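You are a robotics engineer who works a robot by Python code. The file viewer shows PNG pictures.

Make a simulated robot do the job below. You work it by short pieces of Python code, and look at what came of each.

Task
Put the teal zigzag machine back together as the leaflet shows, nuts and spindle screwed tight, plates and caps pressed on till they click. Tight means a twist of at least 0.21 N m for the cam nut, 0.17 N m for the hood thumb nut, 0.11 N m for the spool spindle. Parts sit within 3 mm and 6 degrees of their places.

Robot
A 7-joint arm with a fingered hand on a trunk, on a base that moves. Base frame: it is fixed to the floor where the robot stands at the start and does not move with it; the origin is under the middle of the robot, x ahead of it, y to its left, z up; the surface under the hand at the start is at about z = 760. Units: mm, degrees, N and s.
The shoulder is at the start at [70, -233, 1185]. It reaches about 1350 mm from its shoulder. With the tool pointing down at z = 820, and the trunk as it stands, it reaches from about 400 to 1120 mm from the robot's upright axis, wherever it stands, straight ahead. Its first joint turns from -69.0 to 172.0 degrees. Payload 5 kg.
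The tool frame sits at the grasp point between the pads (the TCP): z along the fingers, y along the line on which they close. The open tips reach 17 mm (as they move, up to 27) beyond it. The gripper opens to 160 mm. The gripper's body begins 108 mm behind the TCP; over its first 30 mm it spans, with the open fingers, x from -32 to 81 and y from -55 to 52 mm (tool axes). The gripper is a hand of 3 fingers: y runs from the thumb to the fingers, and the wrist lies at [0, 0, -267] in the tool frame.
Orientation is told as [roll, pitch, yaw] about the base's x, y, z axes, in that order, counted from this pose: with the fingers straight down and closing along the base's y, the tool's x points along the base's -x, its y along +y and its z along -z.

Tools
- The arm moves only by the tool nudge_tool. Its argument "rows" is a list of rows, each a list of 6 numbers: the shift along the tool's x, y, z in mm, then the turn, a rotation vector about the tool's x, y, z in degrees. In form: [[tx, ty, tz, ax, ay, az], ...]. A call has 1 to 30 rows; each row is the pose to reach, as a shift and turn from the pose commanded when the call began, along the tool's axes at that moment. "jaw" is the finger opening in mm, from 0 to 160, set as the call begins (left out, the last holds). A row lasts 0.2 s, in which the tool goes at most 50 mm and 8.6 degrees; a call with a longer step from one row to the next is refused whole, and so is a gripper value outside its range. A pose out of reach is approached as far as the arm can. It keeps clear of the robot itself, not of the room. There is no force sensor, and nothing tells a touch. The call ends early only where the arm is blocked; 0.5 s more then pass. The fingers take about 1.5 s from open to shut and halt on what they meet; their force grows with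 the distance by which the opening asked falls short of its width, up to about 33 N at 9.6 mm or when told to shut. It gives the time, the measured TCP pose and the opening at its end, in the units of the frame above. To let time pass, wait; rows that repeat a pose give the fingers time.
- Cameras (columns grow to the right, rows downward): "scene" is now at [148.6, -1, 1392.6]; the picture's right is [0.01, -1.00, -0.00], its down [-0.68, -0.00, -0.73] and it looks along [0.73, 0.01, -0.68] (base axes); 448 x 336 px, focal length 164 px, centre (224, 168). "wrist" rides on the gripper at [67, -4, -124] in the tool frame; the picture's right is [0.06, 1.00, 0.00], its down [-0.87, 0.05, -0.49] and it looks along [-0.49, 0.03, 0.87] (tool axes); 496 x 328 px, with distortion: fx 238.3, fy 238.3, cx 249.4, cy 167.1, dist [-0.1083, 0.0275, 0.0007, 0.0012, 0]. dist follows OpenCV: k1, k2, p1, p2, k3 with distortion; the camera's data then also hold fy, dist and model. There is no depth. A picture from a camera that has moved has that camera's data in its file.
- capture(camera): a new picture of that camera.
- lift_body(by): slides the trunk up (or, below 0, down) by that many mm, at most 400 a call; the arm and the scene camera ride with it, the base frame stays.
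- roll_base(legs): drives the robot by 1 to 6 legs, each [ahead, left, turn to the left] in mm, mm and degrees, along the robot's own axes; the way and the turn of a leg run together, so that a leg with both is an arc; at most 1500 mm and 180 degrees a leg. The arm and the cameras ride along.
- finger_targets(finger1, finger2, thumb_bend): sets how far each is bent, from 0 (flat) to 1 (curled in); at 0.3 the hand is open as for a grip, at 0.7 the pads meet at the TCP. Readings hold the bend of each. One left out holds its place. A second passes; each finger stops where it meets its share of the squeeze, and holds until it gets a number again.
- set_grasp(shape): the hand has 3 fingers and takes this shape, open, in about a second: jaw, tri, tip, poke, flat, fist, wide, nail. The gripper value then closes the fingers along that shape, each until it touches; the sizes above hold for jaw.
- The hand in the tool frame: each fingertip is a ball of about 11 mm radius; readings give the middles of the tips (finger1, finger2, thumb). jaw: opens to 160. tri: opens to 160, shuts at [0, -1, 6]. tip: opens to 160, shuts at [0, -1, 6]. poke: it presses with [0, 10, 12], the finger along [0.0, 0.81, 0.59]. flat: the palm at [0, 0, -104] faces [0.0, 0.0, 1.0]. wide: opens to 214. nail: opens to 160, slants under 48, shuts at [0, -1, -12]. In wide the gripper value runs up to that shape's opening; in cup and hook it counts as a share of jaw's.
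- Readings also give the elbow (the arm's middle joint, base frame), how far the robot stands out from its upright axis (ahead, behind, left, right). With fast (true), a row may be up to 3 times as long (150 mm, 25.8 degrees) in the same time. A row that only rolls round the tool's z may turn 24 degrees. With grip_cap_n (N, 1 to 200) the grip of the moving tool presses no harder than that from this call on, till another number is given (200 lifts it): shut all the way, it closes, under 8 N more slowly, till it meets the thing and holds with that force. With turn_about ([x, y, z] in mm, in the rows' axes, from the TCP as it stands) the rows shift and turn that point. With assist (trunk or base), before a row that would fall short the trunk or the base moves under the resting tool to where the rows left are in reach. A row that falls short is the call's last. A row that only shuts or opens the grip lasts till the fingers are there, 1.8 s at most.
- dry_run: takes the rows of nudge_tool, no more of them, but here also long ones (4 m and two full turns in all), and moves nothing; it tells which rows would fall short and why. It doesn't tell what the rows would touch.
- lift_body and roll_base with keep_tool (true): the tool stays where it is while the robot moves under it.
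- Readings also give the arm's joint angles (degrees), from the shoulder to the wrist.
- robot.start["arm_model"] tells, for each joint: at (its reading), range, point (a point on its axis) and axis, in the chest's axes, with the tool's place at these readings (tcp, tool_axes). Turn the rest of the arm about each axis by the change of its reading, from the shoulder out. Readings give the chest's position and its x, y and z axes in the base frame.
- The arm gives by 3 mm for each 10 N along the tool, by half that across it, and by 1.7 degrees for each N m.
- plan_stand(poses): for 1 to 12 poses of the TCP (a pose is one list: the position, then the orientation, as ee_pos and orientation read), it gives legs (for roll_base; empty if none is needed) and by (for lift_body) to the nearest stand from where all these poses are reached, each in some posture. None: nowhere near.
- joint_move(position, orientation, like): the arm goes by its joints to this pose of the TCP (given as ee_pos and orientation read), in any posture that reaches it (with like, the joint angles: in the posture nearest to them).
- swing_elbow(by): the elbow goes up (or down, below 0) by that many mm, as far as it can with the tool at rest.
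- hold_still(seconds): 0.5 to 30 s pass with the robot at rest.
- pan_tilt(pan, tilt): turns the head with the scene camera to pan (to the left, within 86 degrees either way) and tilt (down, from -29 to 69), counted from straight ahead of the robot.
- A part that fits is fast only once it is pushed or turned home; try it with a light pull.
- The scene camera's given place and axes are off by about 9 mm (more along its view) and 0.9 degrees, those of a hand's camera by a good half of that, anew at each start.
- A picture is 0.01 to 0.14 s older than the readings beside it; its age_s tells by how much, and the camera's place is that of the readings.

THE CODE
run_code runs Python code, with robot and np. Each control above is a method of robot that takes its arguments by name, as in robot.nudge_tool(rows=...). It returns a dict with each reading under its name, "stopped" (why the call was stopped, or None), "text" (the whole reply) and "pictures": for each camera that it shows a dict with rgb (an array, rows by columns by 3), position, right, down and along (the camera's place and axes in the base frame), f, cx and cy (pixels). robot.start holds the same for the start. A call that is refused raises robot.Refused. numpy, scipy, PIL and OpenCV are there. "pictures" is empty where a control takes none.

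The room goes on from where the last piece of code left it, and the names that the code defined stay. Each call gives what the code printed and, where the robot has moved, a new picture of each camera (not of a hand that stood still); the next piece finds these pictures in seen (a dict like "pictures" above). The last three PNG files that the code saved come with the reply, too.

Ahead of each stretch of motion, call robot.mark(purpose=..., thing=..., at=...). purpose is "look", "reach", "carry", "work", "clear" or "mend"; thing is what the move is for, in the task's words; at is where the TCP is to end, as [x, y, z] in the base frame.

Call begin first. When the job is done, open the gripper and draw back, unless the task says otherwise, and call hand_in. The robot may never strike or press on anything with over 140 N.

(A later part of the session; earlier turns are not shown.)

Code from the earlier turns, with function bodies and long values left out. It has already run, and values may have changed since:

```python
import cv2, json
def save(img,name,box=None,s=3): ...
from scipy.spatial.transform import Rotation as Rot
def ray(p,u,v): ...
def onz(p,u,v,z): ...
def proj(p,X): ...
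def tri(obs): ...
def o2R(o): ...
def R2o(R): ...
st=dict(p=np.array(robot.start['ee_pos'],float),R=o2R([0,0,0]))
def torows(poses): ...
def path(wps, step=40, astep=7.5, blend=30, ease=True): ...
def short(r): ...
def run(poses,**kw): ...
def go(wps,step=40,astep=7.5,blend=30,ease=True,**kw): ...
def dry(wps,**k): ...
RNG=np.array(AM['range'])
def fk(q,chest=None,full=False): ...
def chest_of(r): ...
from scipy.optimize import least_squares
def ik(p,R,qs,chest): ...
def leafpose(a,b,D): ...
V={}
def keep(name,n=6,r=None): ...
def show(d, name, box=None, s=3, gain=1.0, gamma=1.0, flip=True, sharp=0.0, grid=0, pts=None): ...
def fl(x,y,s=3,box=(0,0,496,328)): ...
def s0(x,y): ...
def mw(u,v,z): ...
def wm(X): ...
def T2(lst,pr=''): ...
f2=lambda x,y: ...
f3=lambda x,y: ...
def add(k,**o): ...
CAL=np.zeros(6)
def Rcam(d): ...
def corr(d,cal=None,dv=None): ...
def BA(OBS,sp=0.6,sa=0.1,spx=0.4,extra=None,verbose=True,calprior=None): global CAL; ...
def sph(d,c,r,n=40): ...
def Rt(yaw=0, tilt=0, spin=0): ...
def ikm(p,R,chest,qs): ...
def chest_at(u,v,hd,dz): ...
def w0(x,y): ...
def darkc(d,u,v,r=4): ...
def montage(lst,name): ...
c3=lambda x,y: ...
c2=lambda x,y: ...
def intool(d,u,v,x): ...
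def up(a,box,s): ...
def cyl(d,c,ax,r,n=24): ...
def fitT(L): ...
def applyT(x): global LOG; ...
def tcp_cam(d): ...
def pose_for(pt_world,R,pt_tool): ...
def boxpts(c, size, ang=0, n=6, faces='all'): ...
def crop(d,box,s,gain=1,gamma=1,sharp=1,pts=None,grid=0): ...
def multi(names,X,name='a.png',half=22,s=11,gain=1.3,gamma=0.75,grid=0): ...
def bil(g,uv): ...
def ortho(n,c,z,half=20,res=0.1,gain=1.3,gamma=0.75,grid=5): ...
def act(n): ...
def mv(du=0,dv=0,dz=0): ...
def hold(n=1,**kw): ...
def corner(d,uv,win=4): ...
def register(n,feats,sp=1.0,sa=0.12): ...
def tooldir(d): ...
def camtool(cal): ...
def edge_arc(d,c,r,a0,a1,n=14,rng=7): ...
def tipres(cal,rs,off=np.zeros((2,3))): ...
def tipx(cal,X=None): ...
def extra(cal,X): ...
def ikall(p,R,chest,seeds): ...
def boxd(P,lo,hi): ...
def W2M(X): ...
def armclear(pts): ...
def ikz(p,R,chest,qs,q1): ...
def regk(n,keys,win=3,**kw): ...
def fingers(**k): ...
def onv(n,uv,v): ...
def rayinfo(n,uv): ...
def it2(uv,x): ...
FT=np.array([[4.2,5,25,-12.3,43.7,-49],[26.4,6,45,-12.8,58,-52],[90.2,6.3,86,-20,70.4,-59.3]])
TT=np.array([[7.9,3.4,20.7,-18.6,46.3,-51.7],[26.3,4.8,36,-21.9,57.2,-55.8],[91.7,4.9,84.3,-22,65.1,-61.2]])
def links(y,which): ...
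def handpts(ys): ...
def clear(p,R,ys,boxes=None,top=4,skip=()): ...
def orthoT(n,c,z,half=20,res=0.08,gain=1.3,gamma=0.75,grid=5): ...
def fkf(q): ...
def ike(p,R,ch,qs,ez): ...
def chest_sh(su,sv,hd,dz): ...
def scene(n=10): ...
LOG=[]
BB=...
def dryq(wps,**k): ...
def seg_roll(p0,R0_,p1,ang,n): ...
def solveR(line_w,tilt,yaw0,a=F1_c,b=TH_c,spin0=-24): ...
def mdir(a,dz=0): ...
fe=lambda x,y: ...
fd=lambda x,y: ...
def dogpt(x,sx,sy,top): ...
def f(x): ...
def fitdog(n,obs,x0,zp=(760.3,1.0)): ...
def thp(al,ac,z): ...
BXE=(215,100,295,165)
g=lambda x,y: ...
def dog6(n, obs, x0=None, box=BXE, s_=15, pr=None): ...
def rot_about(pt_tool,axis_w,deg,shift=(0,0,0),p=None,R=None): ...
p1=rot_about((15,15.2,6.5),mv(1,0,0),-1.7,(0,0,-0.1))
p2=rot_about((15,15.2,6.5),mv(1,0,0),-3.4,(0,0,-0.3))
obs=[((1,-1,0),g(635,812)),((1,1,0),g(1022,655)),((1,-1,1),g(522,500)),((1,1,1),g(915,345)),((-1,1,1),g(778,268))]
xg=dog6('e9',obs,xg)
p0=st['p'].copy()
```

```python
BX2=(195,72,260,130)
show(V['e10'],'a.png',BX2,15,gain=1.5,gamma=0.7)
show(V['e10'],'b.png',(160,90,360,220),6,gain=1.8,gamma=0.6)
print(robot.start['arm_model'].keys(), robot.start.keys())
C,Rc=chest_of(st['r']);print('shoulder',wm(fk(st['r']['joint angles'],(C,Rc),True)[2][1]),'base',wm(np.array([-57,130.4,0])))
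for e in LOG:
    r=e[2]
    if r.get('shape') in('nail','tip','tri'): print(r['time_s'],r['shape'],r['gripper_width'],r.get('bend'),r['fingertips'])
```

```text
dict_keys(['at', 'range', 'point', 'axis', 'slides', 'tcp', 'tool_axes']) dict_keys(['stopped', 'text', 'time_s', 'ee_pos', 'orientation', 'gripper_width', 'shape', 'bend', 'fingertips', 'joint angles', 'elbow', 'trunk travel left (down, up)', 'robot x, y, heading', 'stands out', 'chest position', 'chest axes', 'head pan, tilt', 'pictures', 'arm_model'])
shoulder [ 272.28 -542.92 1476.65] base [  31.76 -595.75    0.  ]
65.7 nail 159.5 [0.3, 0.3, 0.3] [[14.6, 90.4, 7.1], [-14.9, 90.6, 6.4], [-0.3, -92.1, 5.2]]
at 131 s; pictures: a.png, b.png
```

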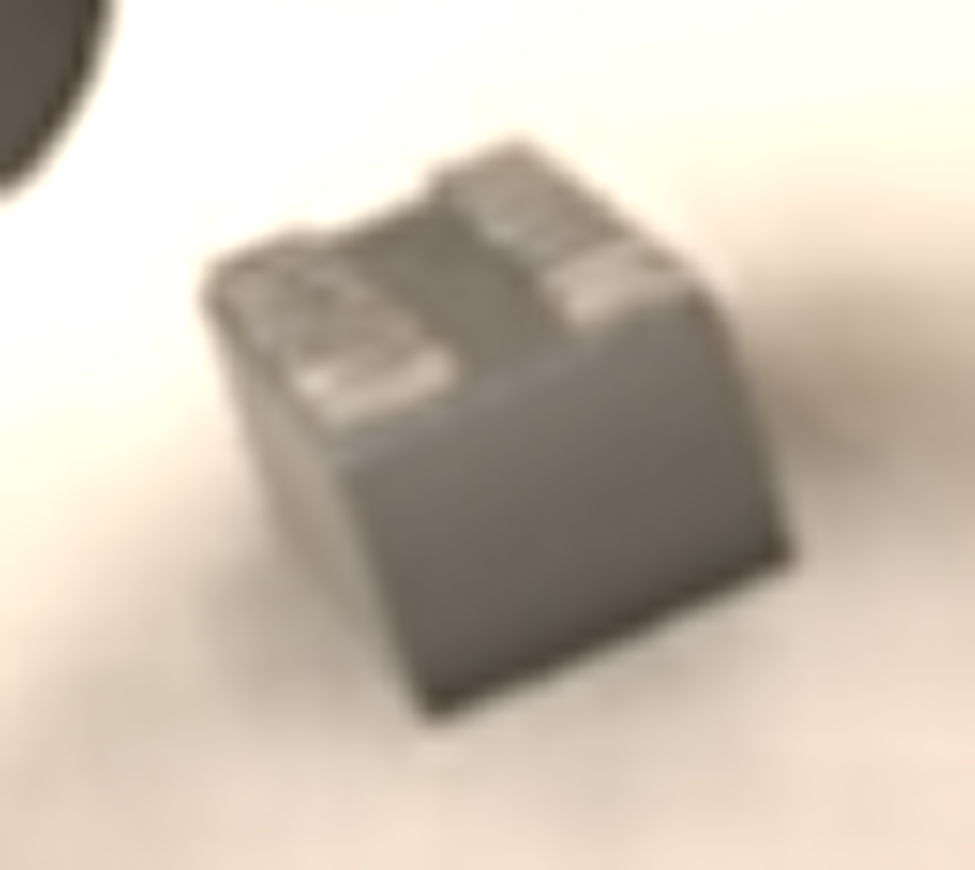

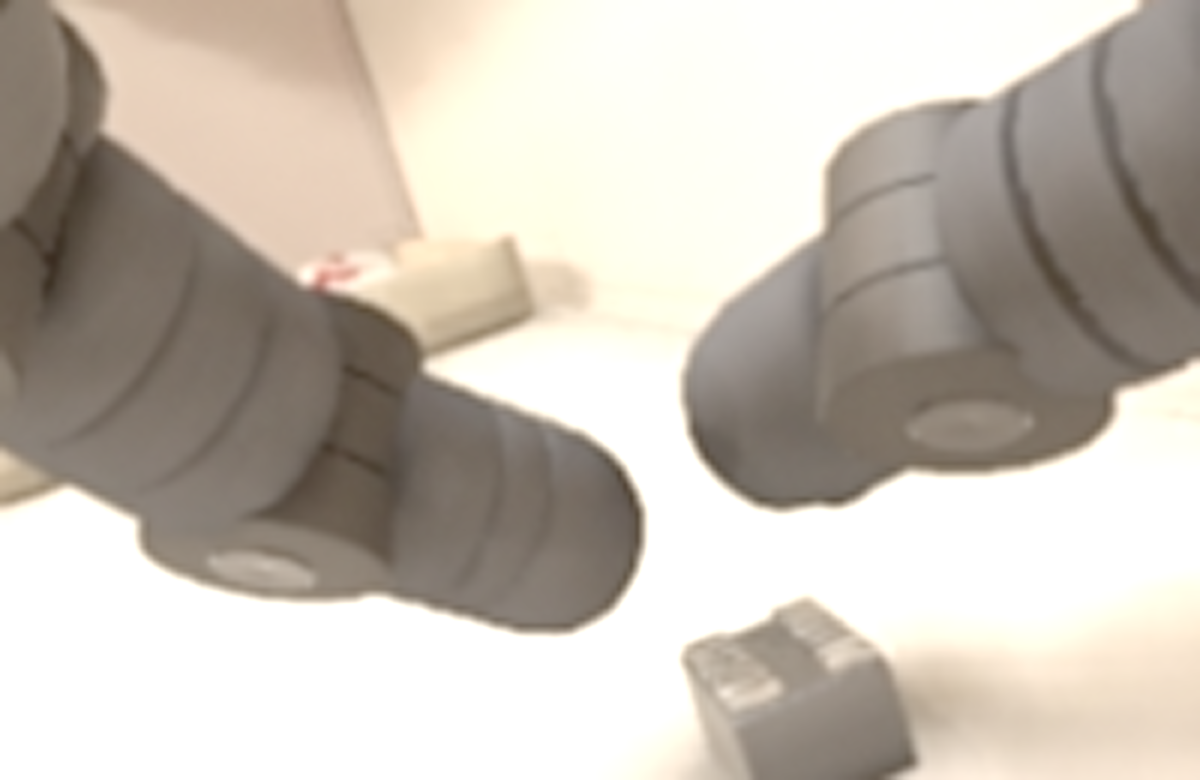

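```python
g2=lambda x,y:np.array(fl(x,y,15,BX2))
obs=[((1,-1,0),g2(430,725)),((1,1,0),g2(800,560)),((1,-1,1),g2(332,420)),((1,1,1),g2(705,272)),((-1,1,1),g2(520,135)),((-1,-1,1),g2(200,275))]
xd=fitdog('e10',obs,[150,344.5,760.3,0])
print(FT,TT)
print(BB)
```

```text
e10 [151.63 343.42 760.2   -1.72] +- [0.97 0.26 0.45 0.54] res [ 1.2  2.   0.2  2.   0.  -3.1 -1.9 -0.9 -1.1 -0.3  1.7  0.4 -0.1]
   tip along,across,up [ -2.58 -16.67  30.59]
   tip along,across,up [-4.29 11.46 33.46]
[[  4.2   5.   25.  -12.3  43.7 -49. ]
 [ 26.4   6.   45.  -12.8  58.  -52. ]
 [ 90.2   6.3  86.  -20.   70.4 -59.3]] [[  7.9   3.4  20.7 -18.6  46.3 -51.7]
 [ 26.3   4.8  36.  -21.9  57.2 -55.8]
 [ 91.7   4.9  84.3 -22.   65.1 -61.2]]
{'hood': ((415, 240, 760), (572, 316, 821.5)), 'handle': ((468, 268, 820), (520, 288, 838)), 'wall': ((-900, 437, 700), (900, 500, 2000)), 'frame': ((131, 420, 810), (406, 440, 1090)), 'spool': ((553, 332, 760), (582, 360, 821)), 'purple': ((440, 339, 760), (468, 367, 770)), 'purpleK': ((447, 346, 760), (461, 360, 781)), 'board': ((253, 80, 700), (684, 391, 766)), 'table': ((-900, -178, 700), (720, 425, 760)), 'orange': ((293, 353, 760), (321, 381, 780)), 'cover': ((273, 228, 760), (372, 335, 770)), 'chandle': ((305, 268, 760), (340, 296, 782))}
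at 131 s; pictures: none, as the robot has not moved
```

```python
Rn=Rt(88,35,-15)
pn=mw(165,300,835)
print(clear(pn,Rn,(91,91,-92),boxes=BB))
robot.mark(purpose='mend',thing='feed dog',at=[float(x) for x in pn])
go([(pn,Rn)],grip_cap_n=20)
r=robot.set_grasp(shape='nail');st['r']=r;print(short(r),r['fingertips'])
hold(1,jaw=32);print(st['r']['fingertips'],st['r']['bend'])
keep('n1',8);show(V['n1'],'a.png',(130,70,390,240),5,gain=1.8,gamma=0.6)
```

```text
[(19.8, 'frame', 'th0'), (36.8, 'wall', 'th0'), (45.3, 'table', 'th0'), (73.4, 'board', 'th0')]
t=132.9 pos=[845.5, 222.9, 836.4] ori=[10.3, -34.0, 84.2] w=13.7 stop=None err [1.6  0.36 1.4 ] [ 0.36 -0.01  0.03]
t=133.8 pos=[845.6, 222.7, 836.4] ori=[10.3, -34.0, 84.2] w=159.1 stop=None [[15.4, 84.4, 8.1], [-14.9, 89.4, 6.1], [-0.1, -87.0, 6.8]]
t=136.9 pos=[845.7, 220.4, 836.2] ori=[10.3, -34.0, 84.2] w=32.5 stop=None err [ 1.8  -2.14  1.2 ] [ 0.36 -0.01  0.03]
[[14.7, 26.0, -11.2], [-15.0, 25.7, -12.4], [0.5, -27.6, -13.0]] [0.67, 0.67, 0.53]
at 137 s; pictures: scene, wrist, a.png
```

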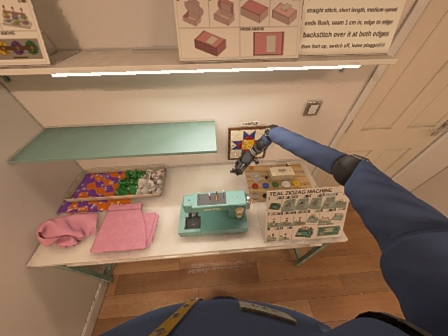

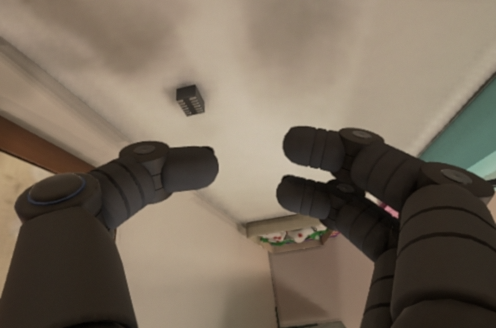

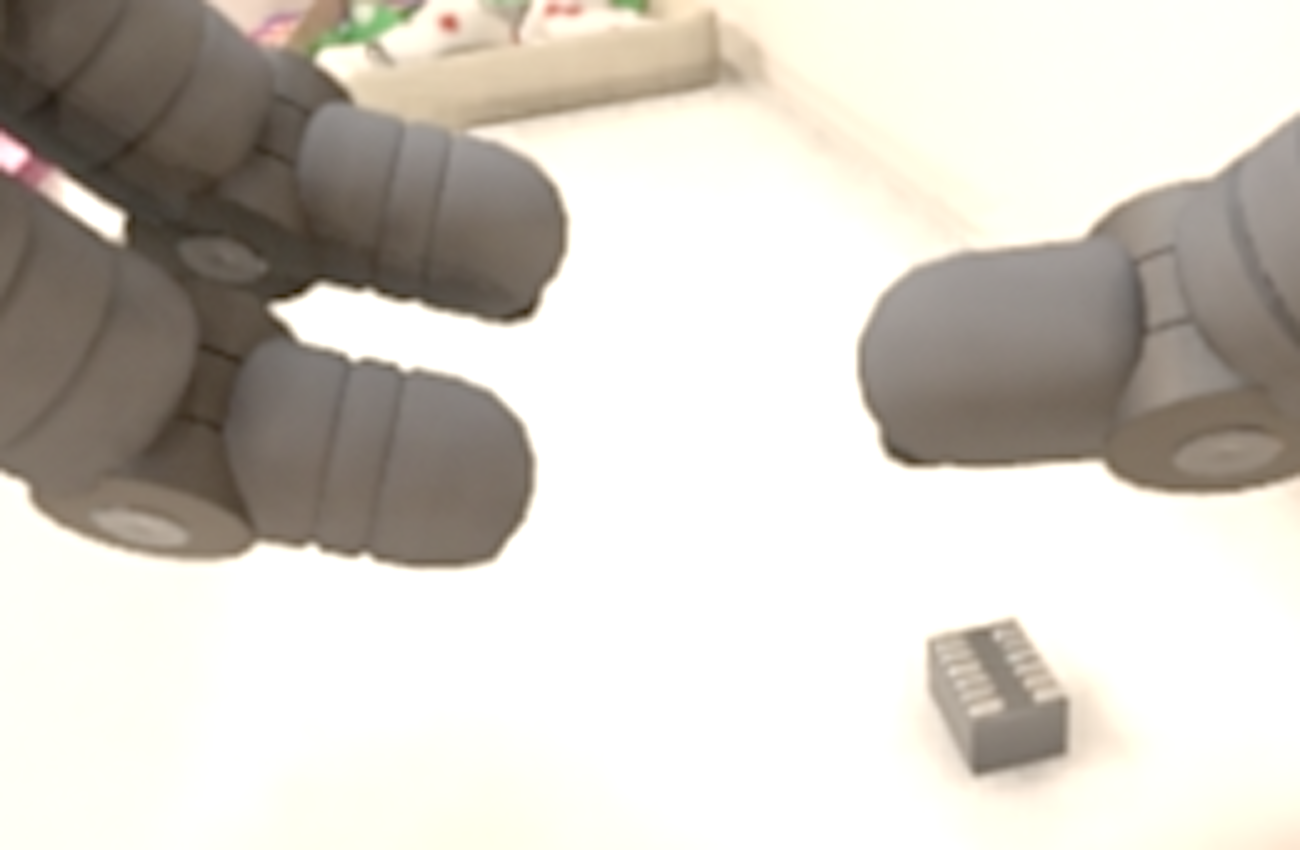

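```python
keep('n1',16)
BN=(272,115,342,225);show(V['n1'],'a.png',BN,10,gain=2.6,gamma=0.8)
BT=(135,130,235,205);show(V['n1'],'b.png',BT,12,gain=2.6,gamma=0.8)
```

```text
at 137 s; pictures: a.png, b.png
```

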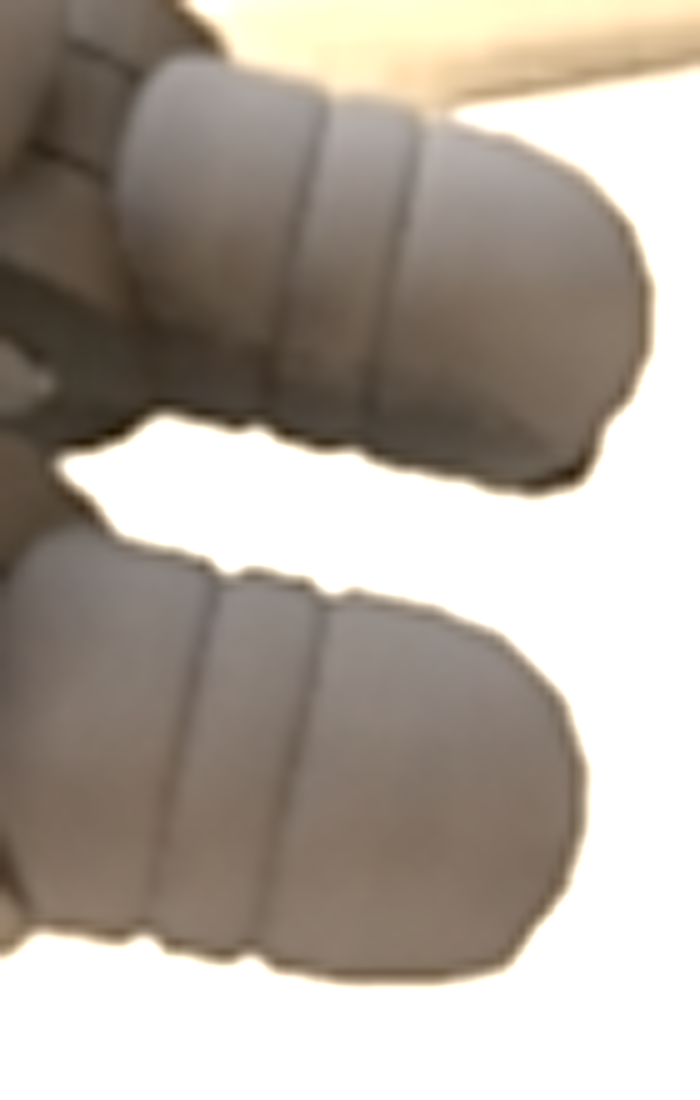

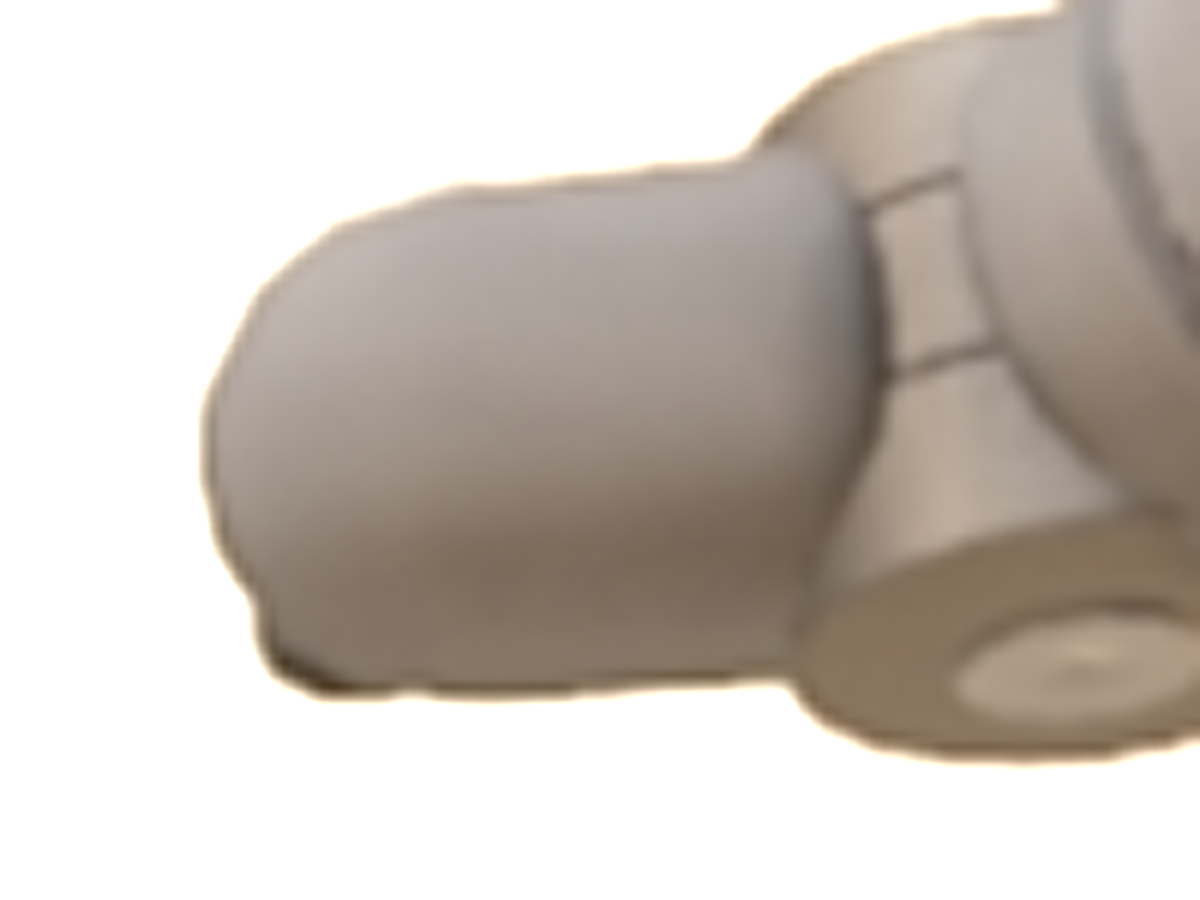

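```python
ct=camtool(CAL)
u2=np.array(fl(588,488,10,BN));u1=np.array(fl(514,968,10,BN));ut=np.array(fl(272,688,12,BT))
s=least_squares(lambda x:np.r_[proj(ct,np.array([-15+x[0],x[1],x[2]]))[0]-u2,proj(ct,np.array([15+x[0],x[1],x[2]]))[0]-u1],[5,18,0]);print(s.x,s.fun)
for w in(3,5,6,7,8,9):
    a=least_squares(lambda x:proj(ct,np.array([-15+w,x[0],x[1]]))[0]-u2,[18,0]).x
    a1=least_squares(lambda x:proj(ct,np.array([15+w,x[0],x[1]]))[0]-u1,[18,0]).x
    b=least_squares(lambda x:proj(ct,np.array([w,x[0],x[1]]))[0]-ut,[-18,0]).x;print(w,a,a1,b)
# knuckle screw centres
BW=(130,70,390,240)
for nm,px,xs in(('f1 knuckle',(138,527),(25,26,27)),('f2 knuckle',(222,259),(-5,-4,-3)),('thumb knuckle',(1228,452),(11,12,13,14))):
    for x_ in xs: print(nm,x_,least_squares(lambda x:proj(ct,np.array([x_,x[0],x[1]]))[0]-np.array(fl(*px,5,BW)),[18,0]).x)
pts=[]
for t,r_ in zip(V['n1']['tips'],(10.2,10.2,12)):
    d=t-ct['position'];d/=np.linalg.norm(d);e1=np.cross(d,[0,1,0]);e1/=np.linalg.norm(e1);e2=np.cross(d,e1)
    pts+=[proj(ct,t+r_*(np.cos(a)*e1+np.sin(a)*e2))[0] for a in np.linspace(0,6.28,60)]
show(V['n1'],'a.png',(160,110,350,225),7,gain=2.6,gamma=0.8,pts=pts)
```

```text
[ 5.48 20.99 -2.57] [ 0.23  0.03 -0.21 -0.03]
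3 [21.68  1.54] [22.51  4.36] [-21.74   5.49]
5 [21.02 -1.75] [21.37 -1.25] [-21.13   1.25]
6 [20.69 -3.4 ] [20.8  -4.05] [-20.82  -0.88]
7 [20.35 -5.04] [20.23 -6.85] [-20.51  -3.  ]
8 [20.02 -6.69] [19.66 -9.65] [-20.21  -5.12]
9 [19.69 -8.33] [ 19.09 -12.45] [-19.9   -7.24]
f1 knuckle 25 [ 53.09 -17.72]
f1 knuckle 26 [ 51.62 -20.46]
f1 knuckle 27 [ 50.14 -23.2 ]
f2 knuckle -5 [ 51.81 -19.34]
f2 knuckle -4 [ 51.01 -20.85]
f2 knuckle -3 [ 50.2  -22.36]
thumb knuckle 11 [-52.54 -17.13]
thumb knuckle 12 [-51.6  -19.15]
thumb knuckle 13 [-50.65 -21.16]
thumb knuckle 14 [-49.71 -23.18]
at 137 s; pictures: a.png
```

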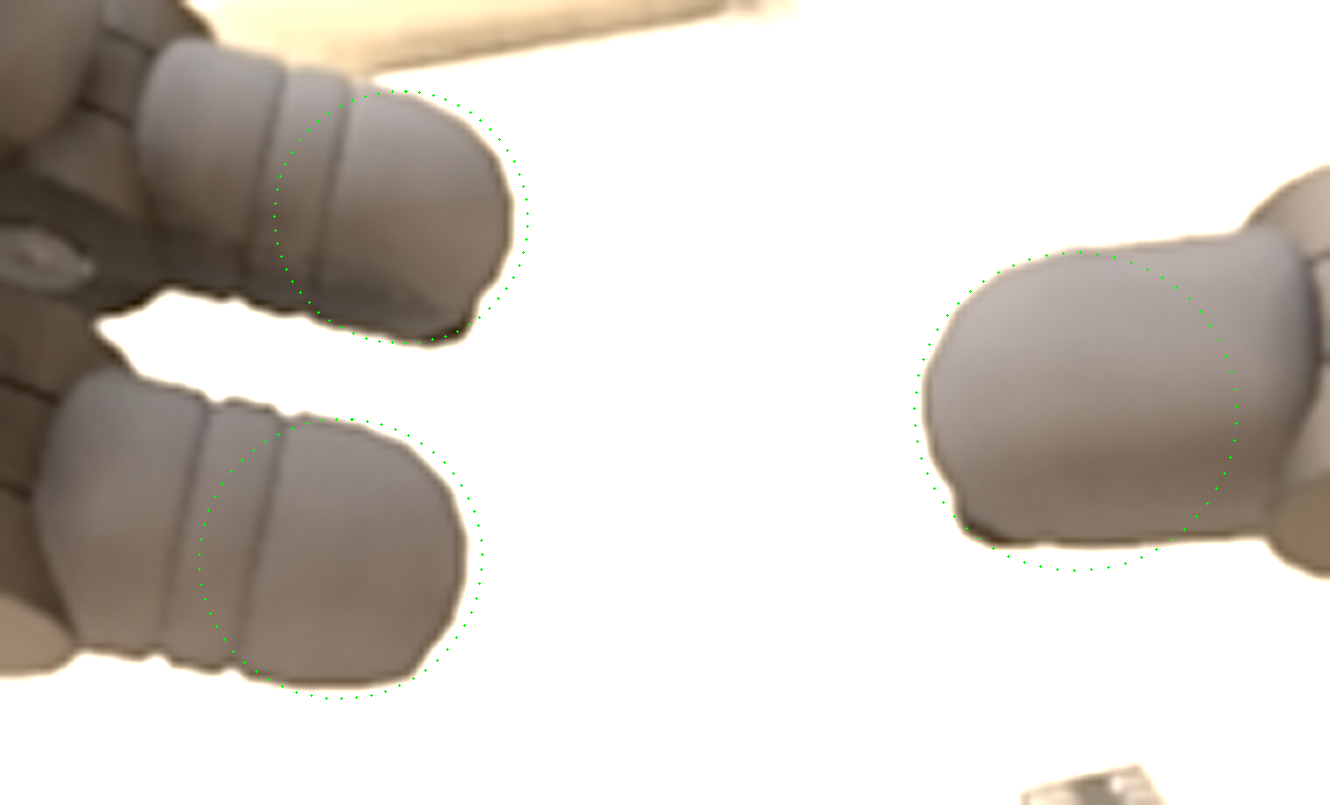

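```python
show(V['n1'],'a.png',None,2.5,gain=1.8,gamma=0.7,flip=False,grid=20)
for nm,px,xs in(('thumb mid',(56,188),(12,13,14,15)),('f1 mid',(457,172),(26,27,28))):
    for x_ in xs: print(nm,x_,least_squares(lambda x:proj(ct,np.array([x_,x[0],x[1]]))[0]-np.array(px),[18,0]).x)
for k in ('e6','e10','n1'):
    show(V[k],'b.png',None,2,gain=1.3,gamma=0.8,pts=[proj(corr(V[k]),mw(u,420,z))[0] for u,z in((131,812),(131,850),(160,812),(200,812))]) if k=='e6' else None
```

```text
thumb mid 12 [-71.9  -54.46]
thumb mid 13 [-70.56 -55.79]
thumb mid 14 [-69.22 -57.11]
thumb mid 15 [-67.87 -58.44]
f1 mid 26 [ 74.91 -53.02]
f1 mid 27 [ 72.81 -54.88]
f1 mid 28 [ 70.7  -56.74]
at 137 s; pictures: a.png, b.png
```

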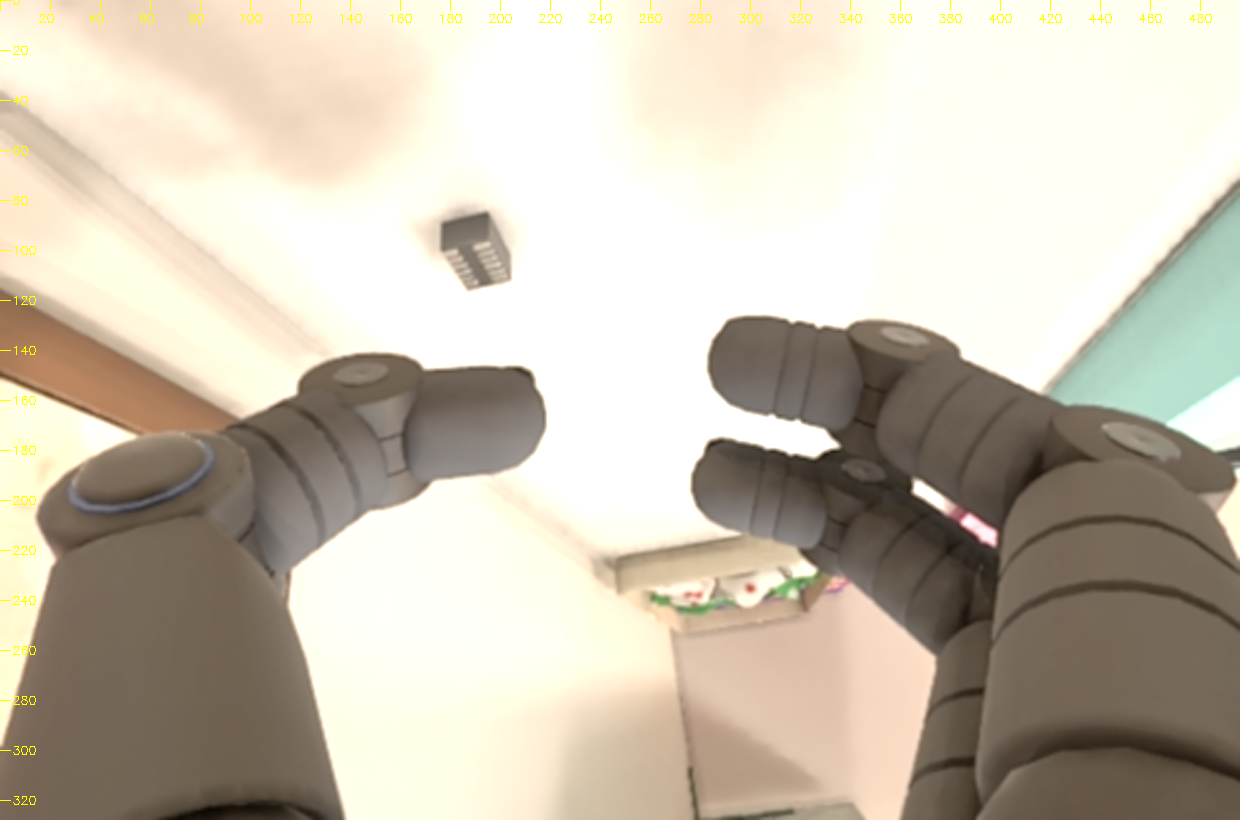

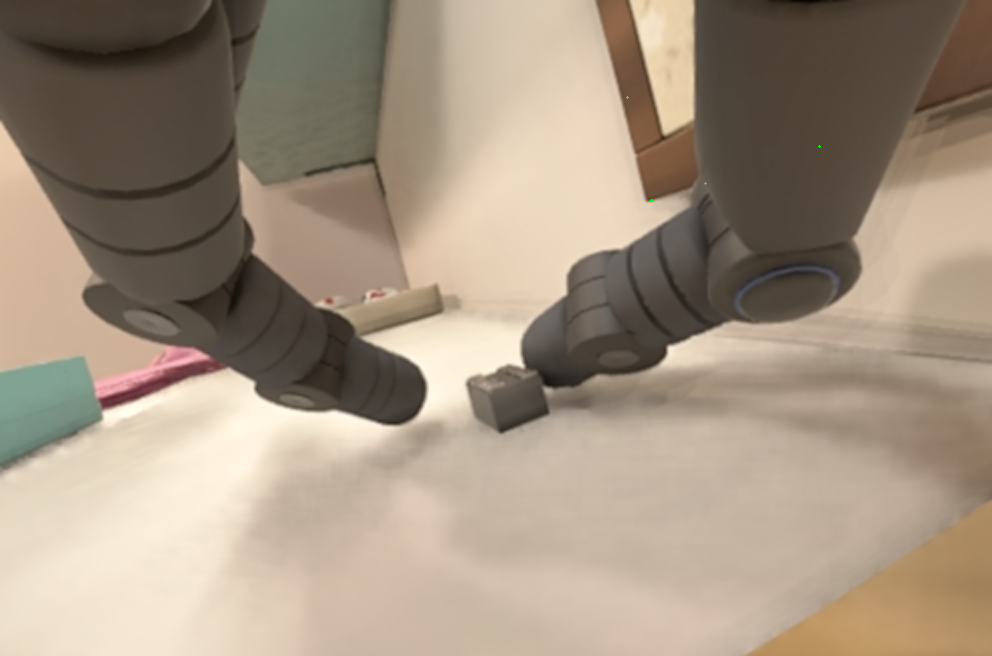

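```python
Ru=Rt(-1.7,0,0)
DOG=mw(151.6,343.4,760.2)
pg,_=pose_for(DOG,Ru,(0,1.25,-1.5))
wps=[(mw(158,320,812),Rt(30,12,-5)),(pg+[0,0,22],Ru)]
dry(wps+[(pg,Ru)])
ch=chest_of(st['r'])
# P2 checks at the bed corners
P2=[48,10,-100,108,-60,-105,90]
PINCH=np.array([7.5,-0.5,5.0])
for nm,pt,yaw in(('tray',(-99,2.5,832),0),('FL',(-169,-100,830),-45),('FL',(-169,-100,830),-35),('FR',(191,-100,830),45),('strip',(-99,-98,830),90),('strip',(-99,-98,830),65),('strip',(-99,-98,830),-60),('Lstrip',(-145,-60,830),0)):
    p,R=pose_for(mw(*pt),Rt(yaw,58,-24),PINCH)
    o=ikall(p,R,ch,[P2,st['r']['joint angles']])
    print(nm,yaw,[(list(q.astype(int)),e,armclear(fk(q,ch,True)[2])) for q,e in o],clear(p,R,(18,100,-19),top=3))
print(RNG)
```

```text
every row is in reach
fingertips at the last pose, as now bent (base frame): [[864.0, 266.0, 771.0], [894.0, 272.0, 771.0], [891.0, 216.0, 772.0]]
tray 0 [([np.int64(55), np.int64(8), np.int64(-109), np.int64(106), np.int64(-49), np.int64(-99), np.int64(89)], np.float64(0.0), (139, 104)), ([np.int64(58), np.int64(8), np.int64(-115), np.int64(107), np.int64(-34), np.int64(-98), np.int64(80)], np.float64(0.0), (144, 105))] [(0.2, 'foot', 'th0'), (0.4, 'ledNR', 'th0'), (0.8, 'bedNR', 'th0')]
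FL -45 [([np.int64(41), np.int64(-1), np.int64(-104), np.int64(98), np.int64(0), np.int64(-115), np.int64(65)], np.float64(70.1), (154, 128)), ([np.int64(41), np.int64(-1), np.int64(-104), np.int64(98), np.int64(0), np.int64(-115), np.int64(65)], np.float64(70.1), (154, 128))] [(0.2, 'bedL', 'th0'), (7.0, 'bedF', 'th0'), (17.8, 'ledF', 'th0')]
FL -35 [([np.int64(44), np.int64(-1), np.int64(-109), np.int64(99), np.int64(0), np.int64(-115), np.int64(62)], np.float64(49.4), (147, 116)), ([np.int64(44), np.int64(-1), np.int64(-109), np.int64(99), np.int64(0), np.int64(-115), np.int64(62)], np.float64(49.4), (147, 116))] [(-1.6, 'bedL', 'th0'), (4.1, 'bedF', 'th0'), (14.6, 'ledF', 'th0')]
FR 45 [([np.int64(70), np.int64(18), np.int64(-147), np.int64(126), np.int64(-84), np.int64(-115), np.int64(132)], np.float64(80.4), (197, 217)), ([np.int64(14), np.int64(63), np.int64(-72), np.int64(124), np.int64(8), np.int64(-18), np.int64(-27)], np.float64(0.0), (183, 242))] [(0.6, 'bedR', 'th0'), (16.2, 'col', 'th0'), (57.8, 'table', 'th0')]
strip 90 [([np.int64(55), np.int64(35), np.int64(-104), np.int64(110), np.int64(-14), np.int64(-3), np.int64(-20)], np.float64(0.0), (101, 35)), ([np.int64(34), np.int64(35), np.int64(-74), np.int64(109), np.int64(-36), np.int64(-7), np.int64(-30)], np.float64(0.0), (106, 31))] [(-6.7, 'arm', 'palm'), (-6.4, 'col', 'wrist'), (1.0, 'ledF', 'th0')]
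strip 65 [([np.int64(64), np.int64(29), np.int64(-130), np.int64(117), np.int64(22), np.int64(-28), np.int64(-10)], np.float64(0.0), (155, 121)), ([np.int64(19), np.int64(35), np.int64(-69), np.int64(117), np.int64(-16), np.int64(-28), np.int64(-32)], np.float64(0.0), (186, 131))] [(-0.2, 'ledF', 'th0'), (1.1, 'bedF', 'th0'), (5.9, 'bedR', 'th1')]
strip -60 [([np.int64(37), np.int64(7), np.int64(-96), np.int64(103), np.int64(0), np.int64(-115), np.int64(70)], np.float64(97.9), (166, 155)), ([np.int64(37), np.int64(7), np.int64(-96), np.int64(103), np.int64(0), np.int64(-115), np.int64(70)], np.float64(97.9), (166, 155))] [(-11.5, 'head', 'f21'), (1.0, 'bedF', 'th0'), (2.0, 'ledF', 'f10')]
Lstrip 0 [([np.int64(52), np.int64(4), np.int64(-112), np.int64(107), np.int64(-37), np.int64(-105), np.int64(79)], np.float64(0.0), (135, 112)), ([np.int64(55), np.int64(3), np.int64(-117), np.int64(108), np.int64(-25), np.int64(-104), np.int64(73)], np.float64(0.0), (142, 115))] [(-1.9, 'bedL', 'f10'), (2.8, 'ledL', 'th0'), (5.5, 'bedF', 'th1')]
[[ -66.  170.]
 [ -23.  147.]
 [-147.  147.]
 [   2.  144.]
 [ -84.   84.]
 [-115.  115.]
 [-172.  172.]]
at 137 s; pictures: scene, wrist
```

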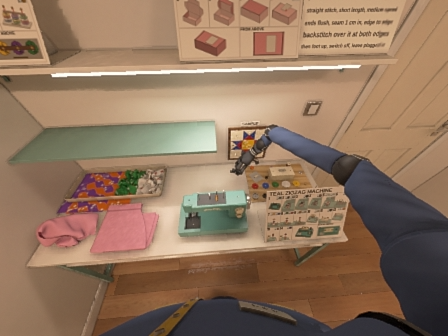

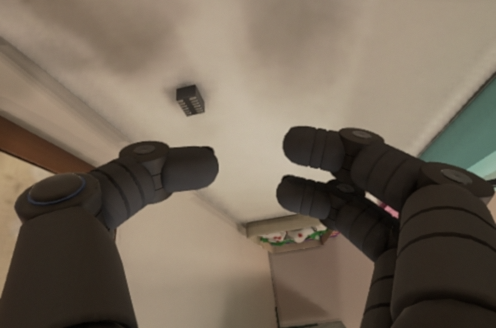

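```python
robot.mark(purpose='reach',thing='feed dog',at=[float(x) for x in pg])
go([(mw(158,320,812),Rt(30,12,-5)),(pg+[0,0,16],Ru)])
keep('n2',8);BD=(195,95,305,215);show(V['n2'],'a.png',BD,9,gain=1.5,gamma=0.7);print(st['r']['fingertips'])
```

```text
t=140.2 pos=[885.5, 242.2, 774.5] ori=[0.0, -0.2, 12.6] w=32.5 stop=None err [ 2.58 -2.83 -0.2 ] [ 0.04 -0.2  -0.  ]
[[14.7, 26.0, -11.2], [-15.0, 25.7, -12.4], [0.5, -27.6, -13.0]]
at 140 s; pictures: scene, wrist, a.png
```

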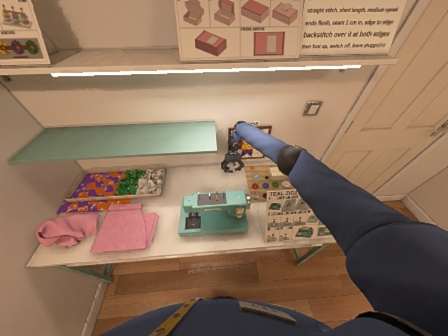

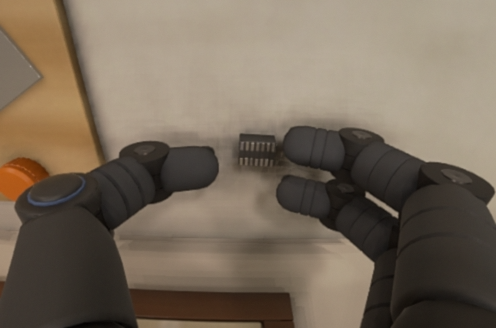

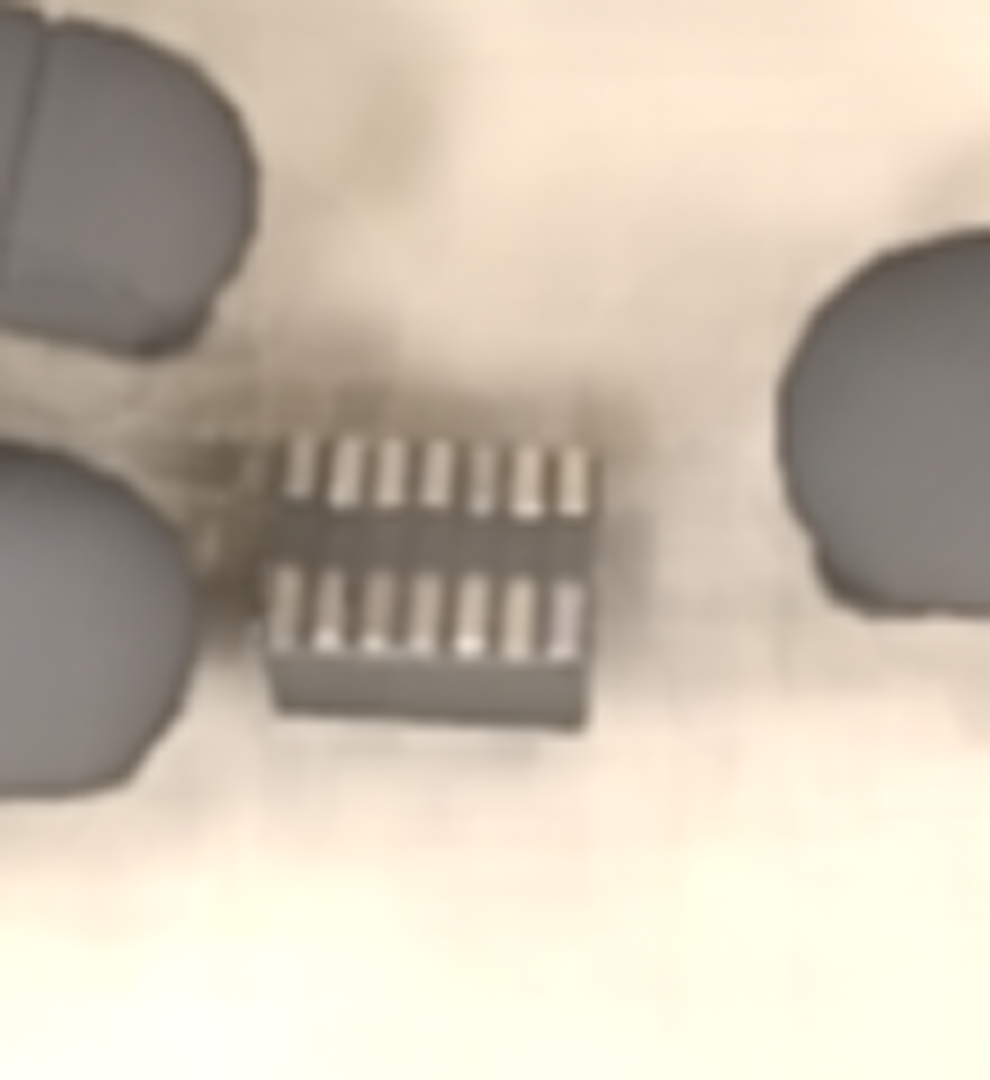

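```python
g3=lambda x,y:np.array(fl(x,y,9,BD))
obs=[((1,-1,0),g3(587,730)),((-1,-1,0),g3(273,713)),((1,-1,1),g3(591,660)),((-1,-1,1),g3(262,646)),((1,1,1),g3(600,449)),((-1,1,1),g3(280,437))]
xd=fitdog('n2',obs,[150,344.5,760.3,0])
pa,Ra=act('n2');print('tool frame base centre',Ra.T@(mw(*xd[:3])-pa), 'cmd-act',st['p']-pa)
ct=camtool(CAL)
# with the table height known, depth along the ray is fixed
```

```text
n2 [152.1  344.02 761.57  -1.23] +- [0.11 0.34 0.69 0.47] res [ 0.8  0.6 -1.2 -0.3  0.3 -0.4  0.3 -0.3  1.   0.1 -1.2  0.3  1.3]
   tip along,across,up [-21.6  -13.49  25.32]
   tip along,across,up [32.11  0.3  27.12]
tool frame base centre [ 1.12  4.48 14.14] cmd-act [-2.49  3.26 -1.02]
at 140 s; pictures: none, as the robot has not moved
```

```python
p0=st['p'].copy();R_=Rt(-1.3,0,0)
tg=p0+Ru@np.array([0.7,3.2,17.0])
run([(p0+Ru@np.array([0.5,2.4,6]),R_),(p0+Ru@np.array([0.7,3.2,12.5]),R_),(p0+Ru@np.array([0.7,3.2,15.8]),R_),(tg,R_)])
print(st['r']['fingertips'])
keep('n3',8);show(V['n3'],'a.png',BD,9,gain=1.5,gamma=0.7)
```

```text
t=141.5 pos=[884.7, 246.9, 757.8] ori=[0.0, -0.3, 12.7] w=32.9 stop=None err [ 3.16 -1.1   0.1 ] [ 0.07 -0.29 -0.3 ]
[[14.7, 26.0, -11.2], [-15.0, 25.7, -12.4], [0.5, -27.6, -13.0]]
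at 142 s; pictures: scene, wrist, a.png
```

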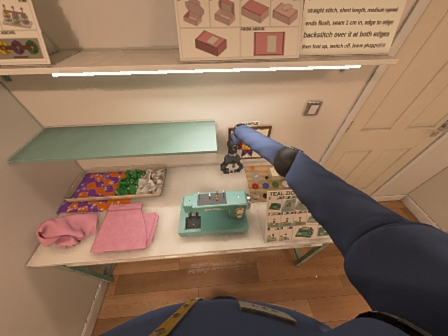

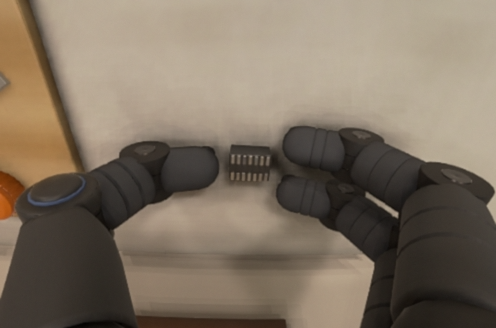

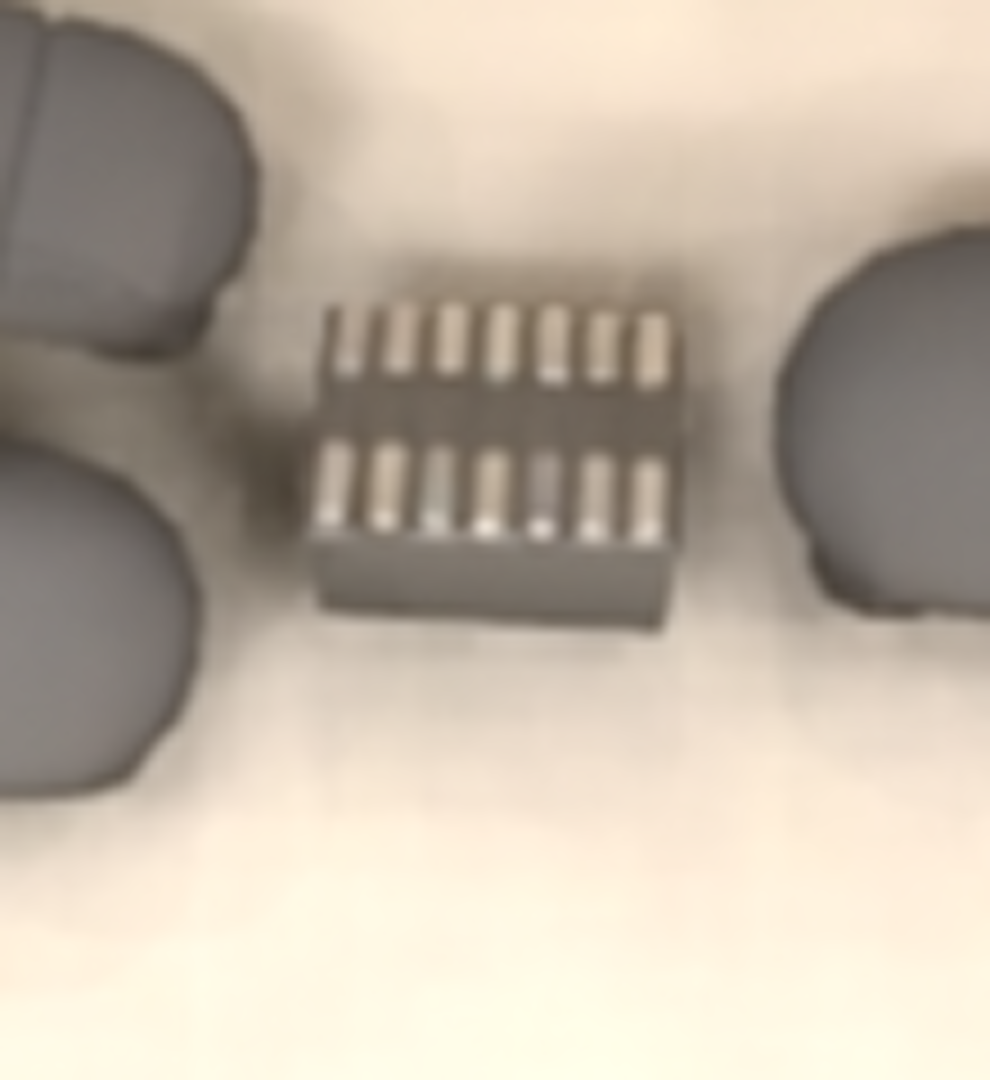

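```python
obs3=[((1,-1,0),g3(664,634)),((-1,-1,0),g3(318,608)),((1,-1,1),g3(675,545)),((-1,-1,1),g3(307,532)),((1,1,1),g3(684,314)),((-1,1,1),g3(324,304))]
xd3=fitdog('n3',obs3,[150,344.5,760.3,0],zp=(760.3,10))
pa,Ra=act('n3');print('tool frame base centre',Ra.T@(mw(*xd3[:3])-pa), 'cmd-act',st['p']-pa)
# scale check from tooth pitch in the two views: tooth centres, front row
a2=np.linalg.norm(g3(566,620)-g3(285,605));a3=np.linalg.norm(g3(650,500)-g3(335,485));print(a2,a3,a3/a2)
def prof(n,p0_,p1_):
    a=V[n]['f32'].mean(2);t=np.linspace(-0.15,1.15,400);P_=p0_[None]+(p1_-p0_)[None]*t[:,None]
    y=np.mean([cv2.remap(a,P_[:,0].astype(np.float32)[None],(P_[:,1]+o).astype(np.float32)[None],cv2.INTER_CUBIC)[0] for o in(-2,-1,0,1,2)],0)
    m=(t>-0.07)&(t<1.07);best=max(((abs(np.sum((y[m]-y[m].mean())*np.hanning(m.sum())**0.3*np.exp(2j*np.pi*f*t[m]))),f) for f in np.arange(5.5,6.5,0.002)))
    return np.linalg.norm(p1_-p0_)/best[1]
q2=prof('n2',g3(566,620),g3(285,605));q3=prof('n3',g3(650,500),g3(335,485));print(q2,q3,q3/q2)
d3=(mw(xd3[0],xd3[1]-5,xd3[2]+11)-corr(V['n3'])['position'])@corr(V['n3'])['along'];d2=(mw(xd3[0],xd3[1]-5,xd3[2]+11)-corr(V['n2'])['position'])@corr(V['n2'])['along'];print(d2,d3,d2/d3,q3*d3/238.3)
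```

```text
n3 [150.63 343.78 762.42  -1.46] +- [0.09 0.4  0.74 0.42] res [ 0.1  1.  -0.3 -1.8 -0.5 -0.6  0.8  0.5  1.2 -0.3 -1.4  1.1  0.2]
   tip along,across,up [-25.49 -13.07   7.6 ]
   tip along,across,up [28.16  0.96  9.43]
tool frame base centre [ 1.59  0.55 -3.56] cmd-act [-2.91  0.89 -1.17]
31.2666745636885 35.039660069381064 1.1206711477425333
5.228540896937923 5.824411580681748 1.1139650039063087
137.11090771249732 122.13307317231119 1.1226353693651407 2.9851165999540936
at 142 s; pictures: none, as the robot has not moved
```

```python
hold(1,jaw=0,grip_cap_n=6)
print(st['r']['fingertips'],st['r']['bend'])
keep('n4',8);show(V['n4'],'a.png',BD,9,gain=1.5,gamma=0.7)
```

```text
t=142.2 pos=[884.4, 246.3, 758.8] ori=[0.0, -0.3, 12.7] w=21.1 stop=None err [ 2.86 -1.7   1.1 ] [ 0.07 -0.29 -0.3 ]
[[14.2, 18.8, -12.1], [-14.8, 19.3, -13.0], [-0.5, -22.8, -13.3]] [0.71, 0.71, 0.56]
at 142 s; pictures: scene, wrist, a.png
```

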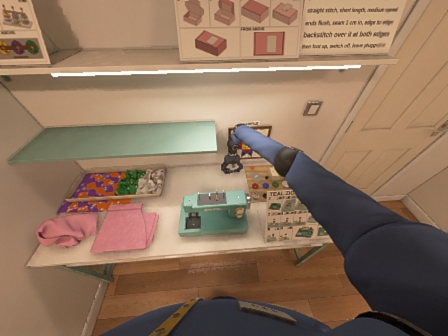

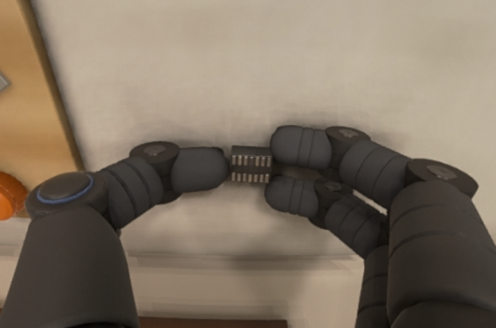

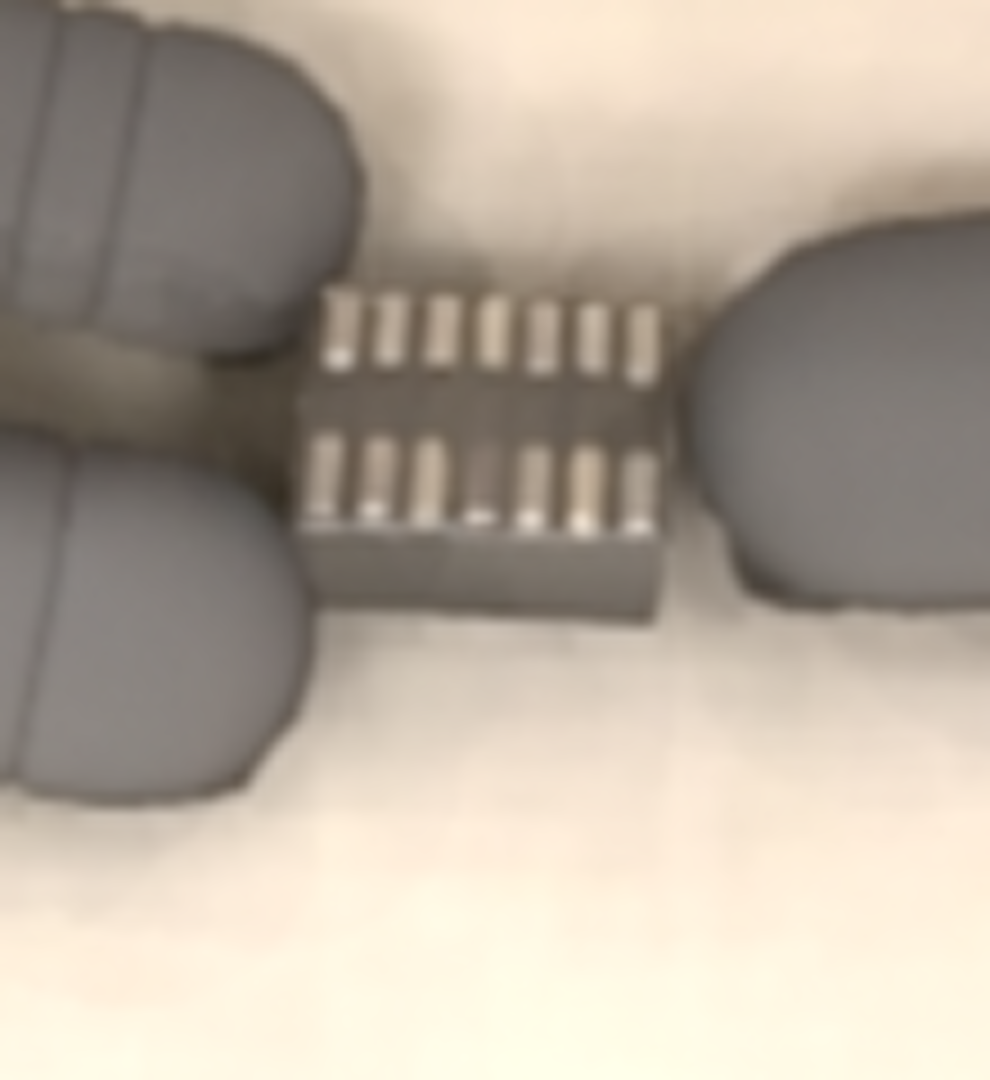

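```python
p0=st['p'].copy()
robot.mark(purpose='carry',thing='feed dog',at=[float(x) for x in p0+[0,0,12]])
run([(p0+[0,0,dz],st['R']) for dz in(0.6,1.4,2.5,6,12)])
print(st['r']['fingertips'],st['r']['bend'])
keep('n5',8);show(V['n5'],'a.png',BD,9,gain=1.5,gamma=0.7)
```

```text
t=143.8 pos=[883.8, 247.9, 769.6] ori=[0.0, -0.3, 12.7] w=14.8 stop=None err [ 2.26 -0.1  -0.1 ] [ 0.07 -0.29 -0.3 ]
[[15.4, 16.7, -11.9], [-15.0, 15.0, -11.9], [0.1, -22.2, -13.6]] [0.72, 0.73, 0.56]
at 144 s; pictures: scene, wrist, a.png
```

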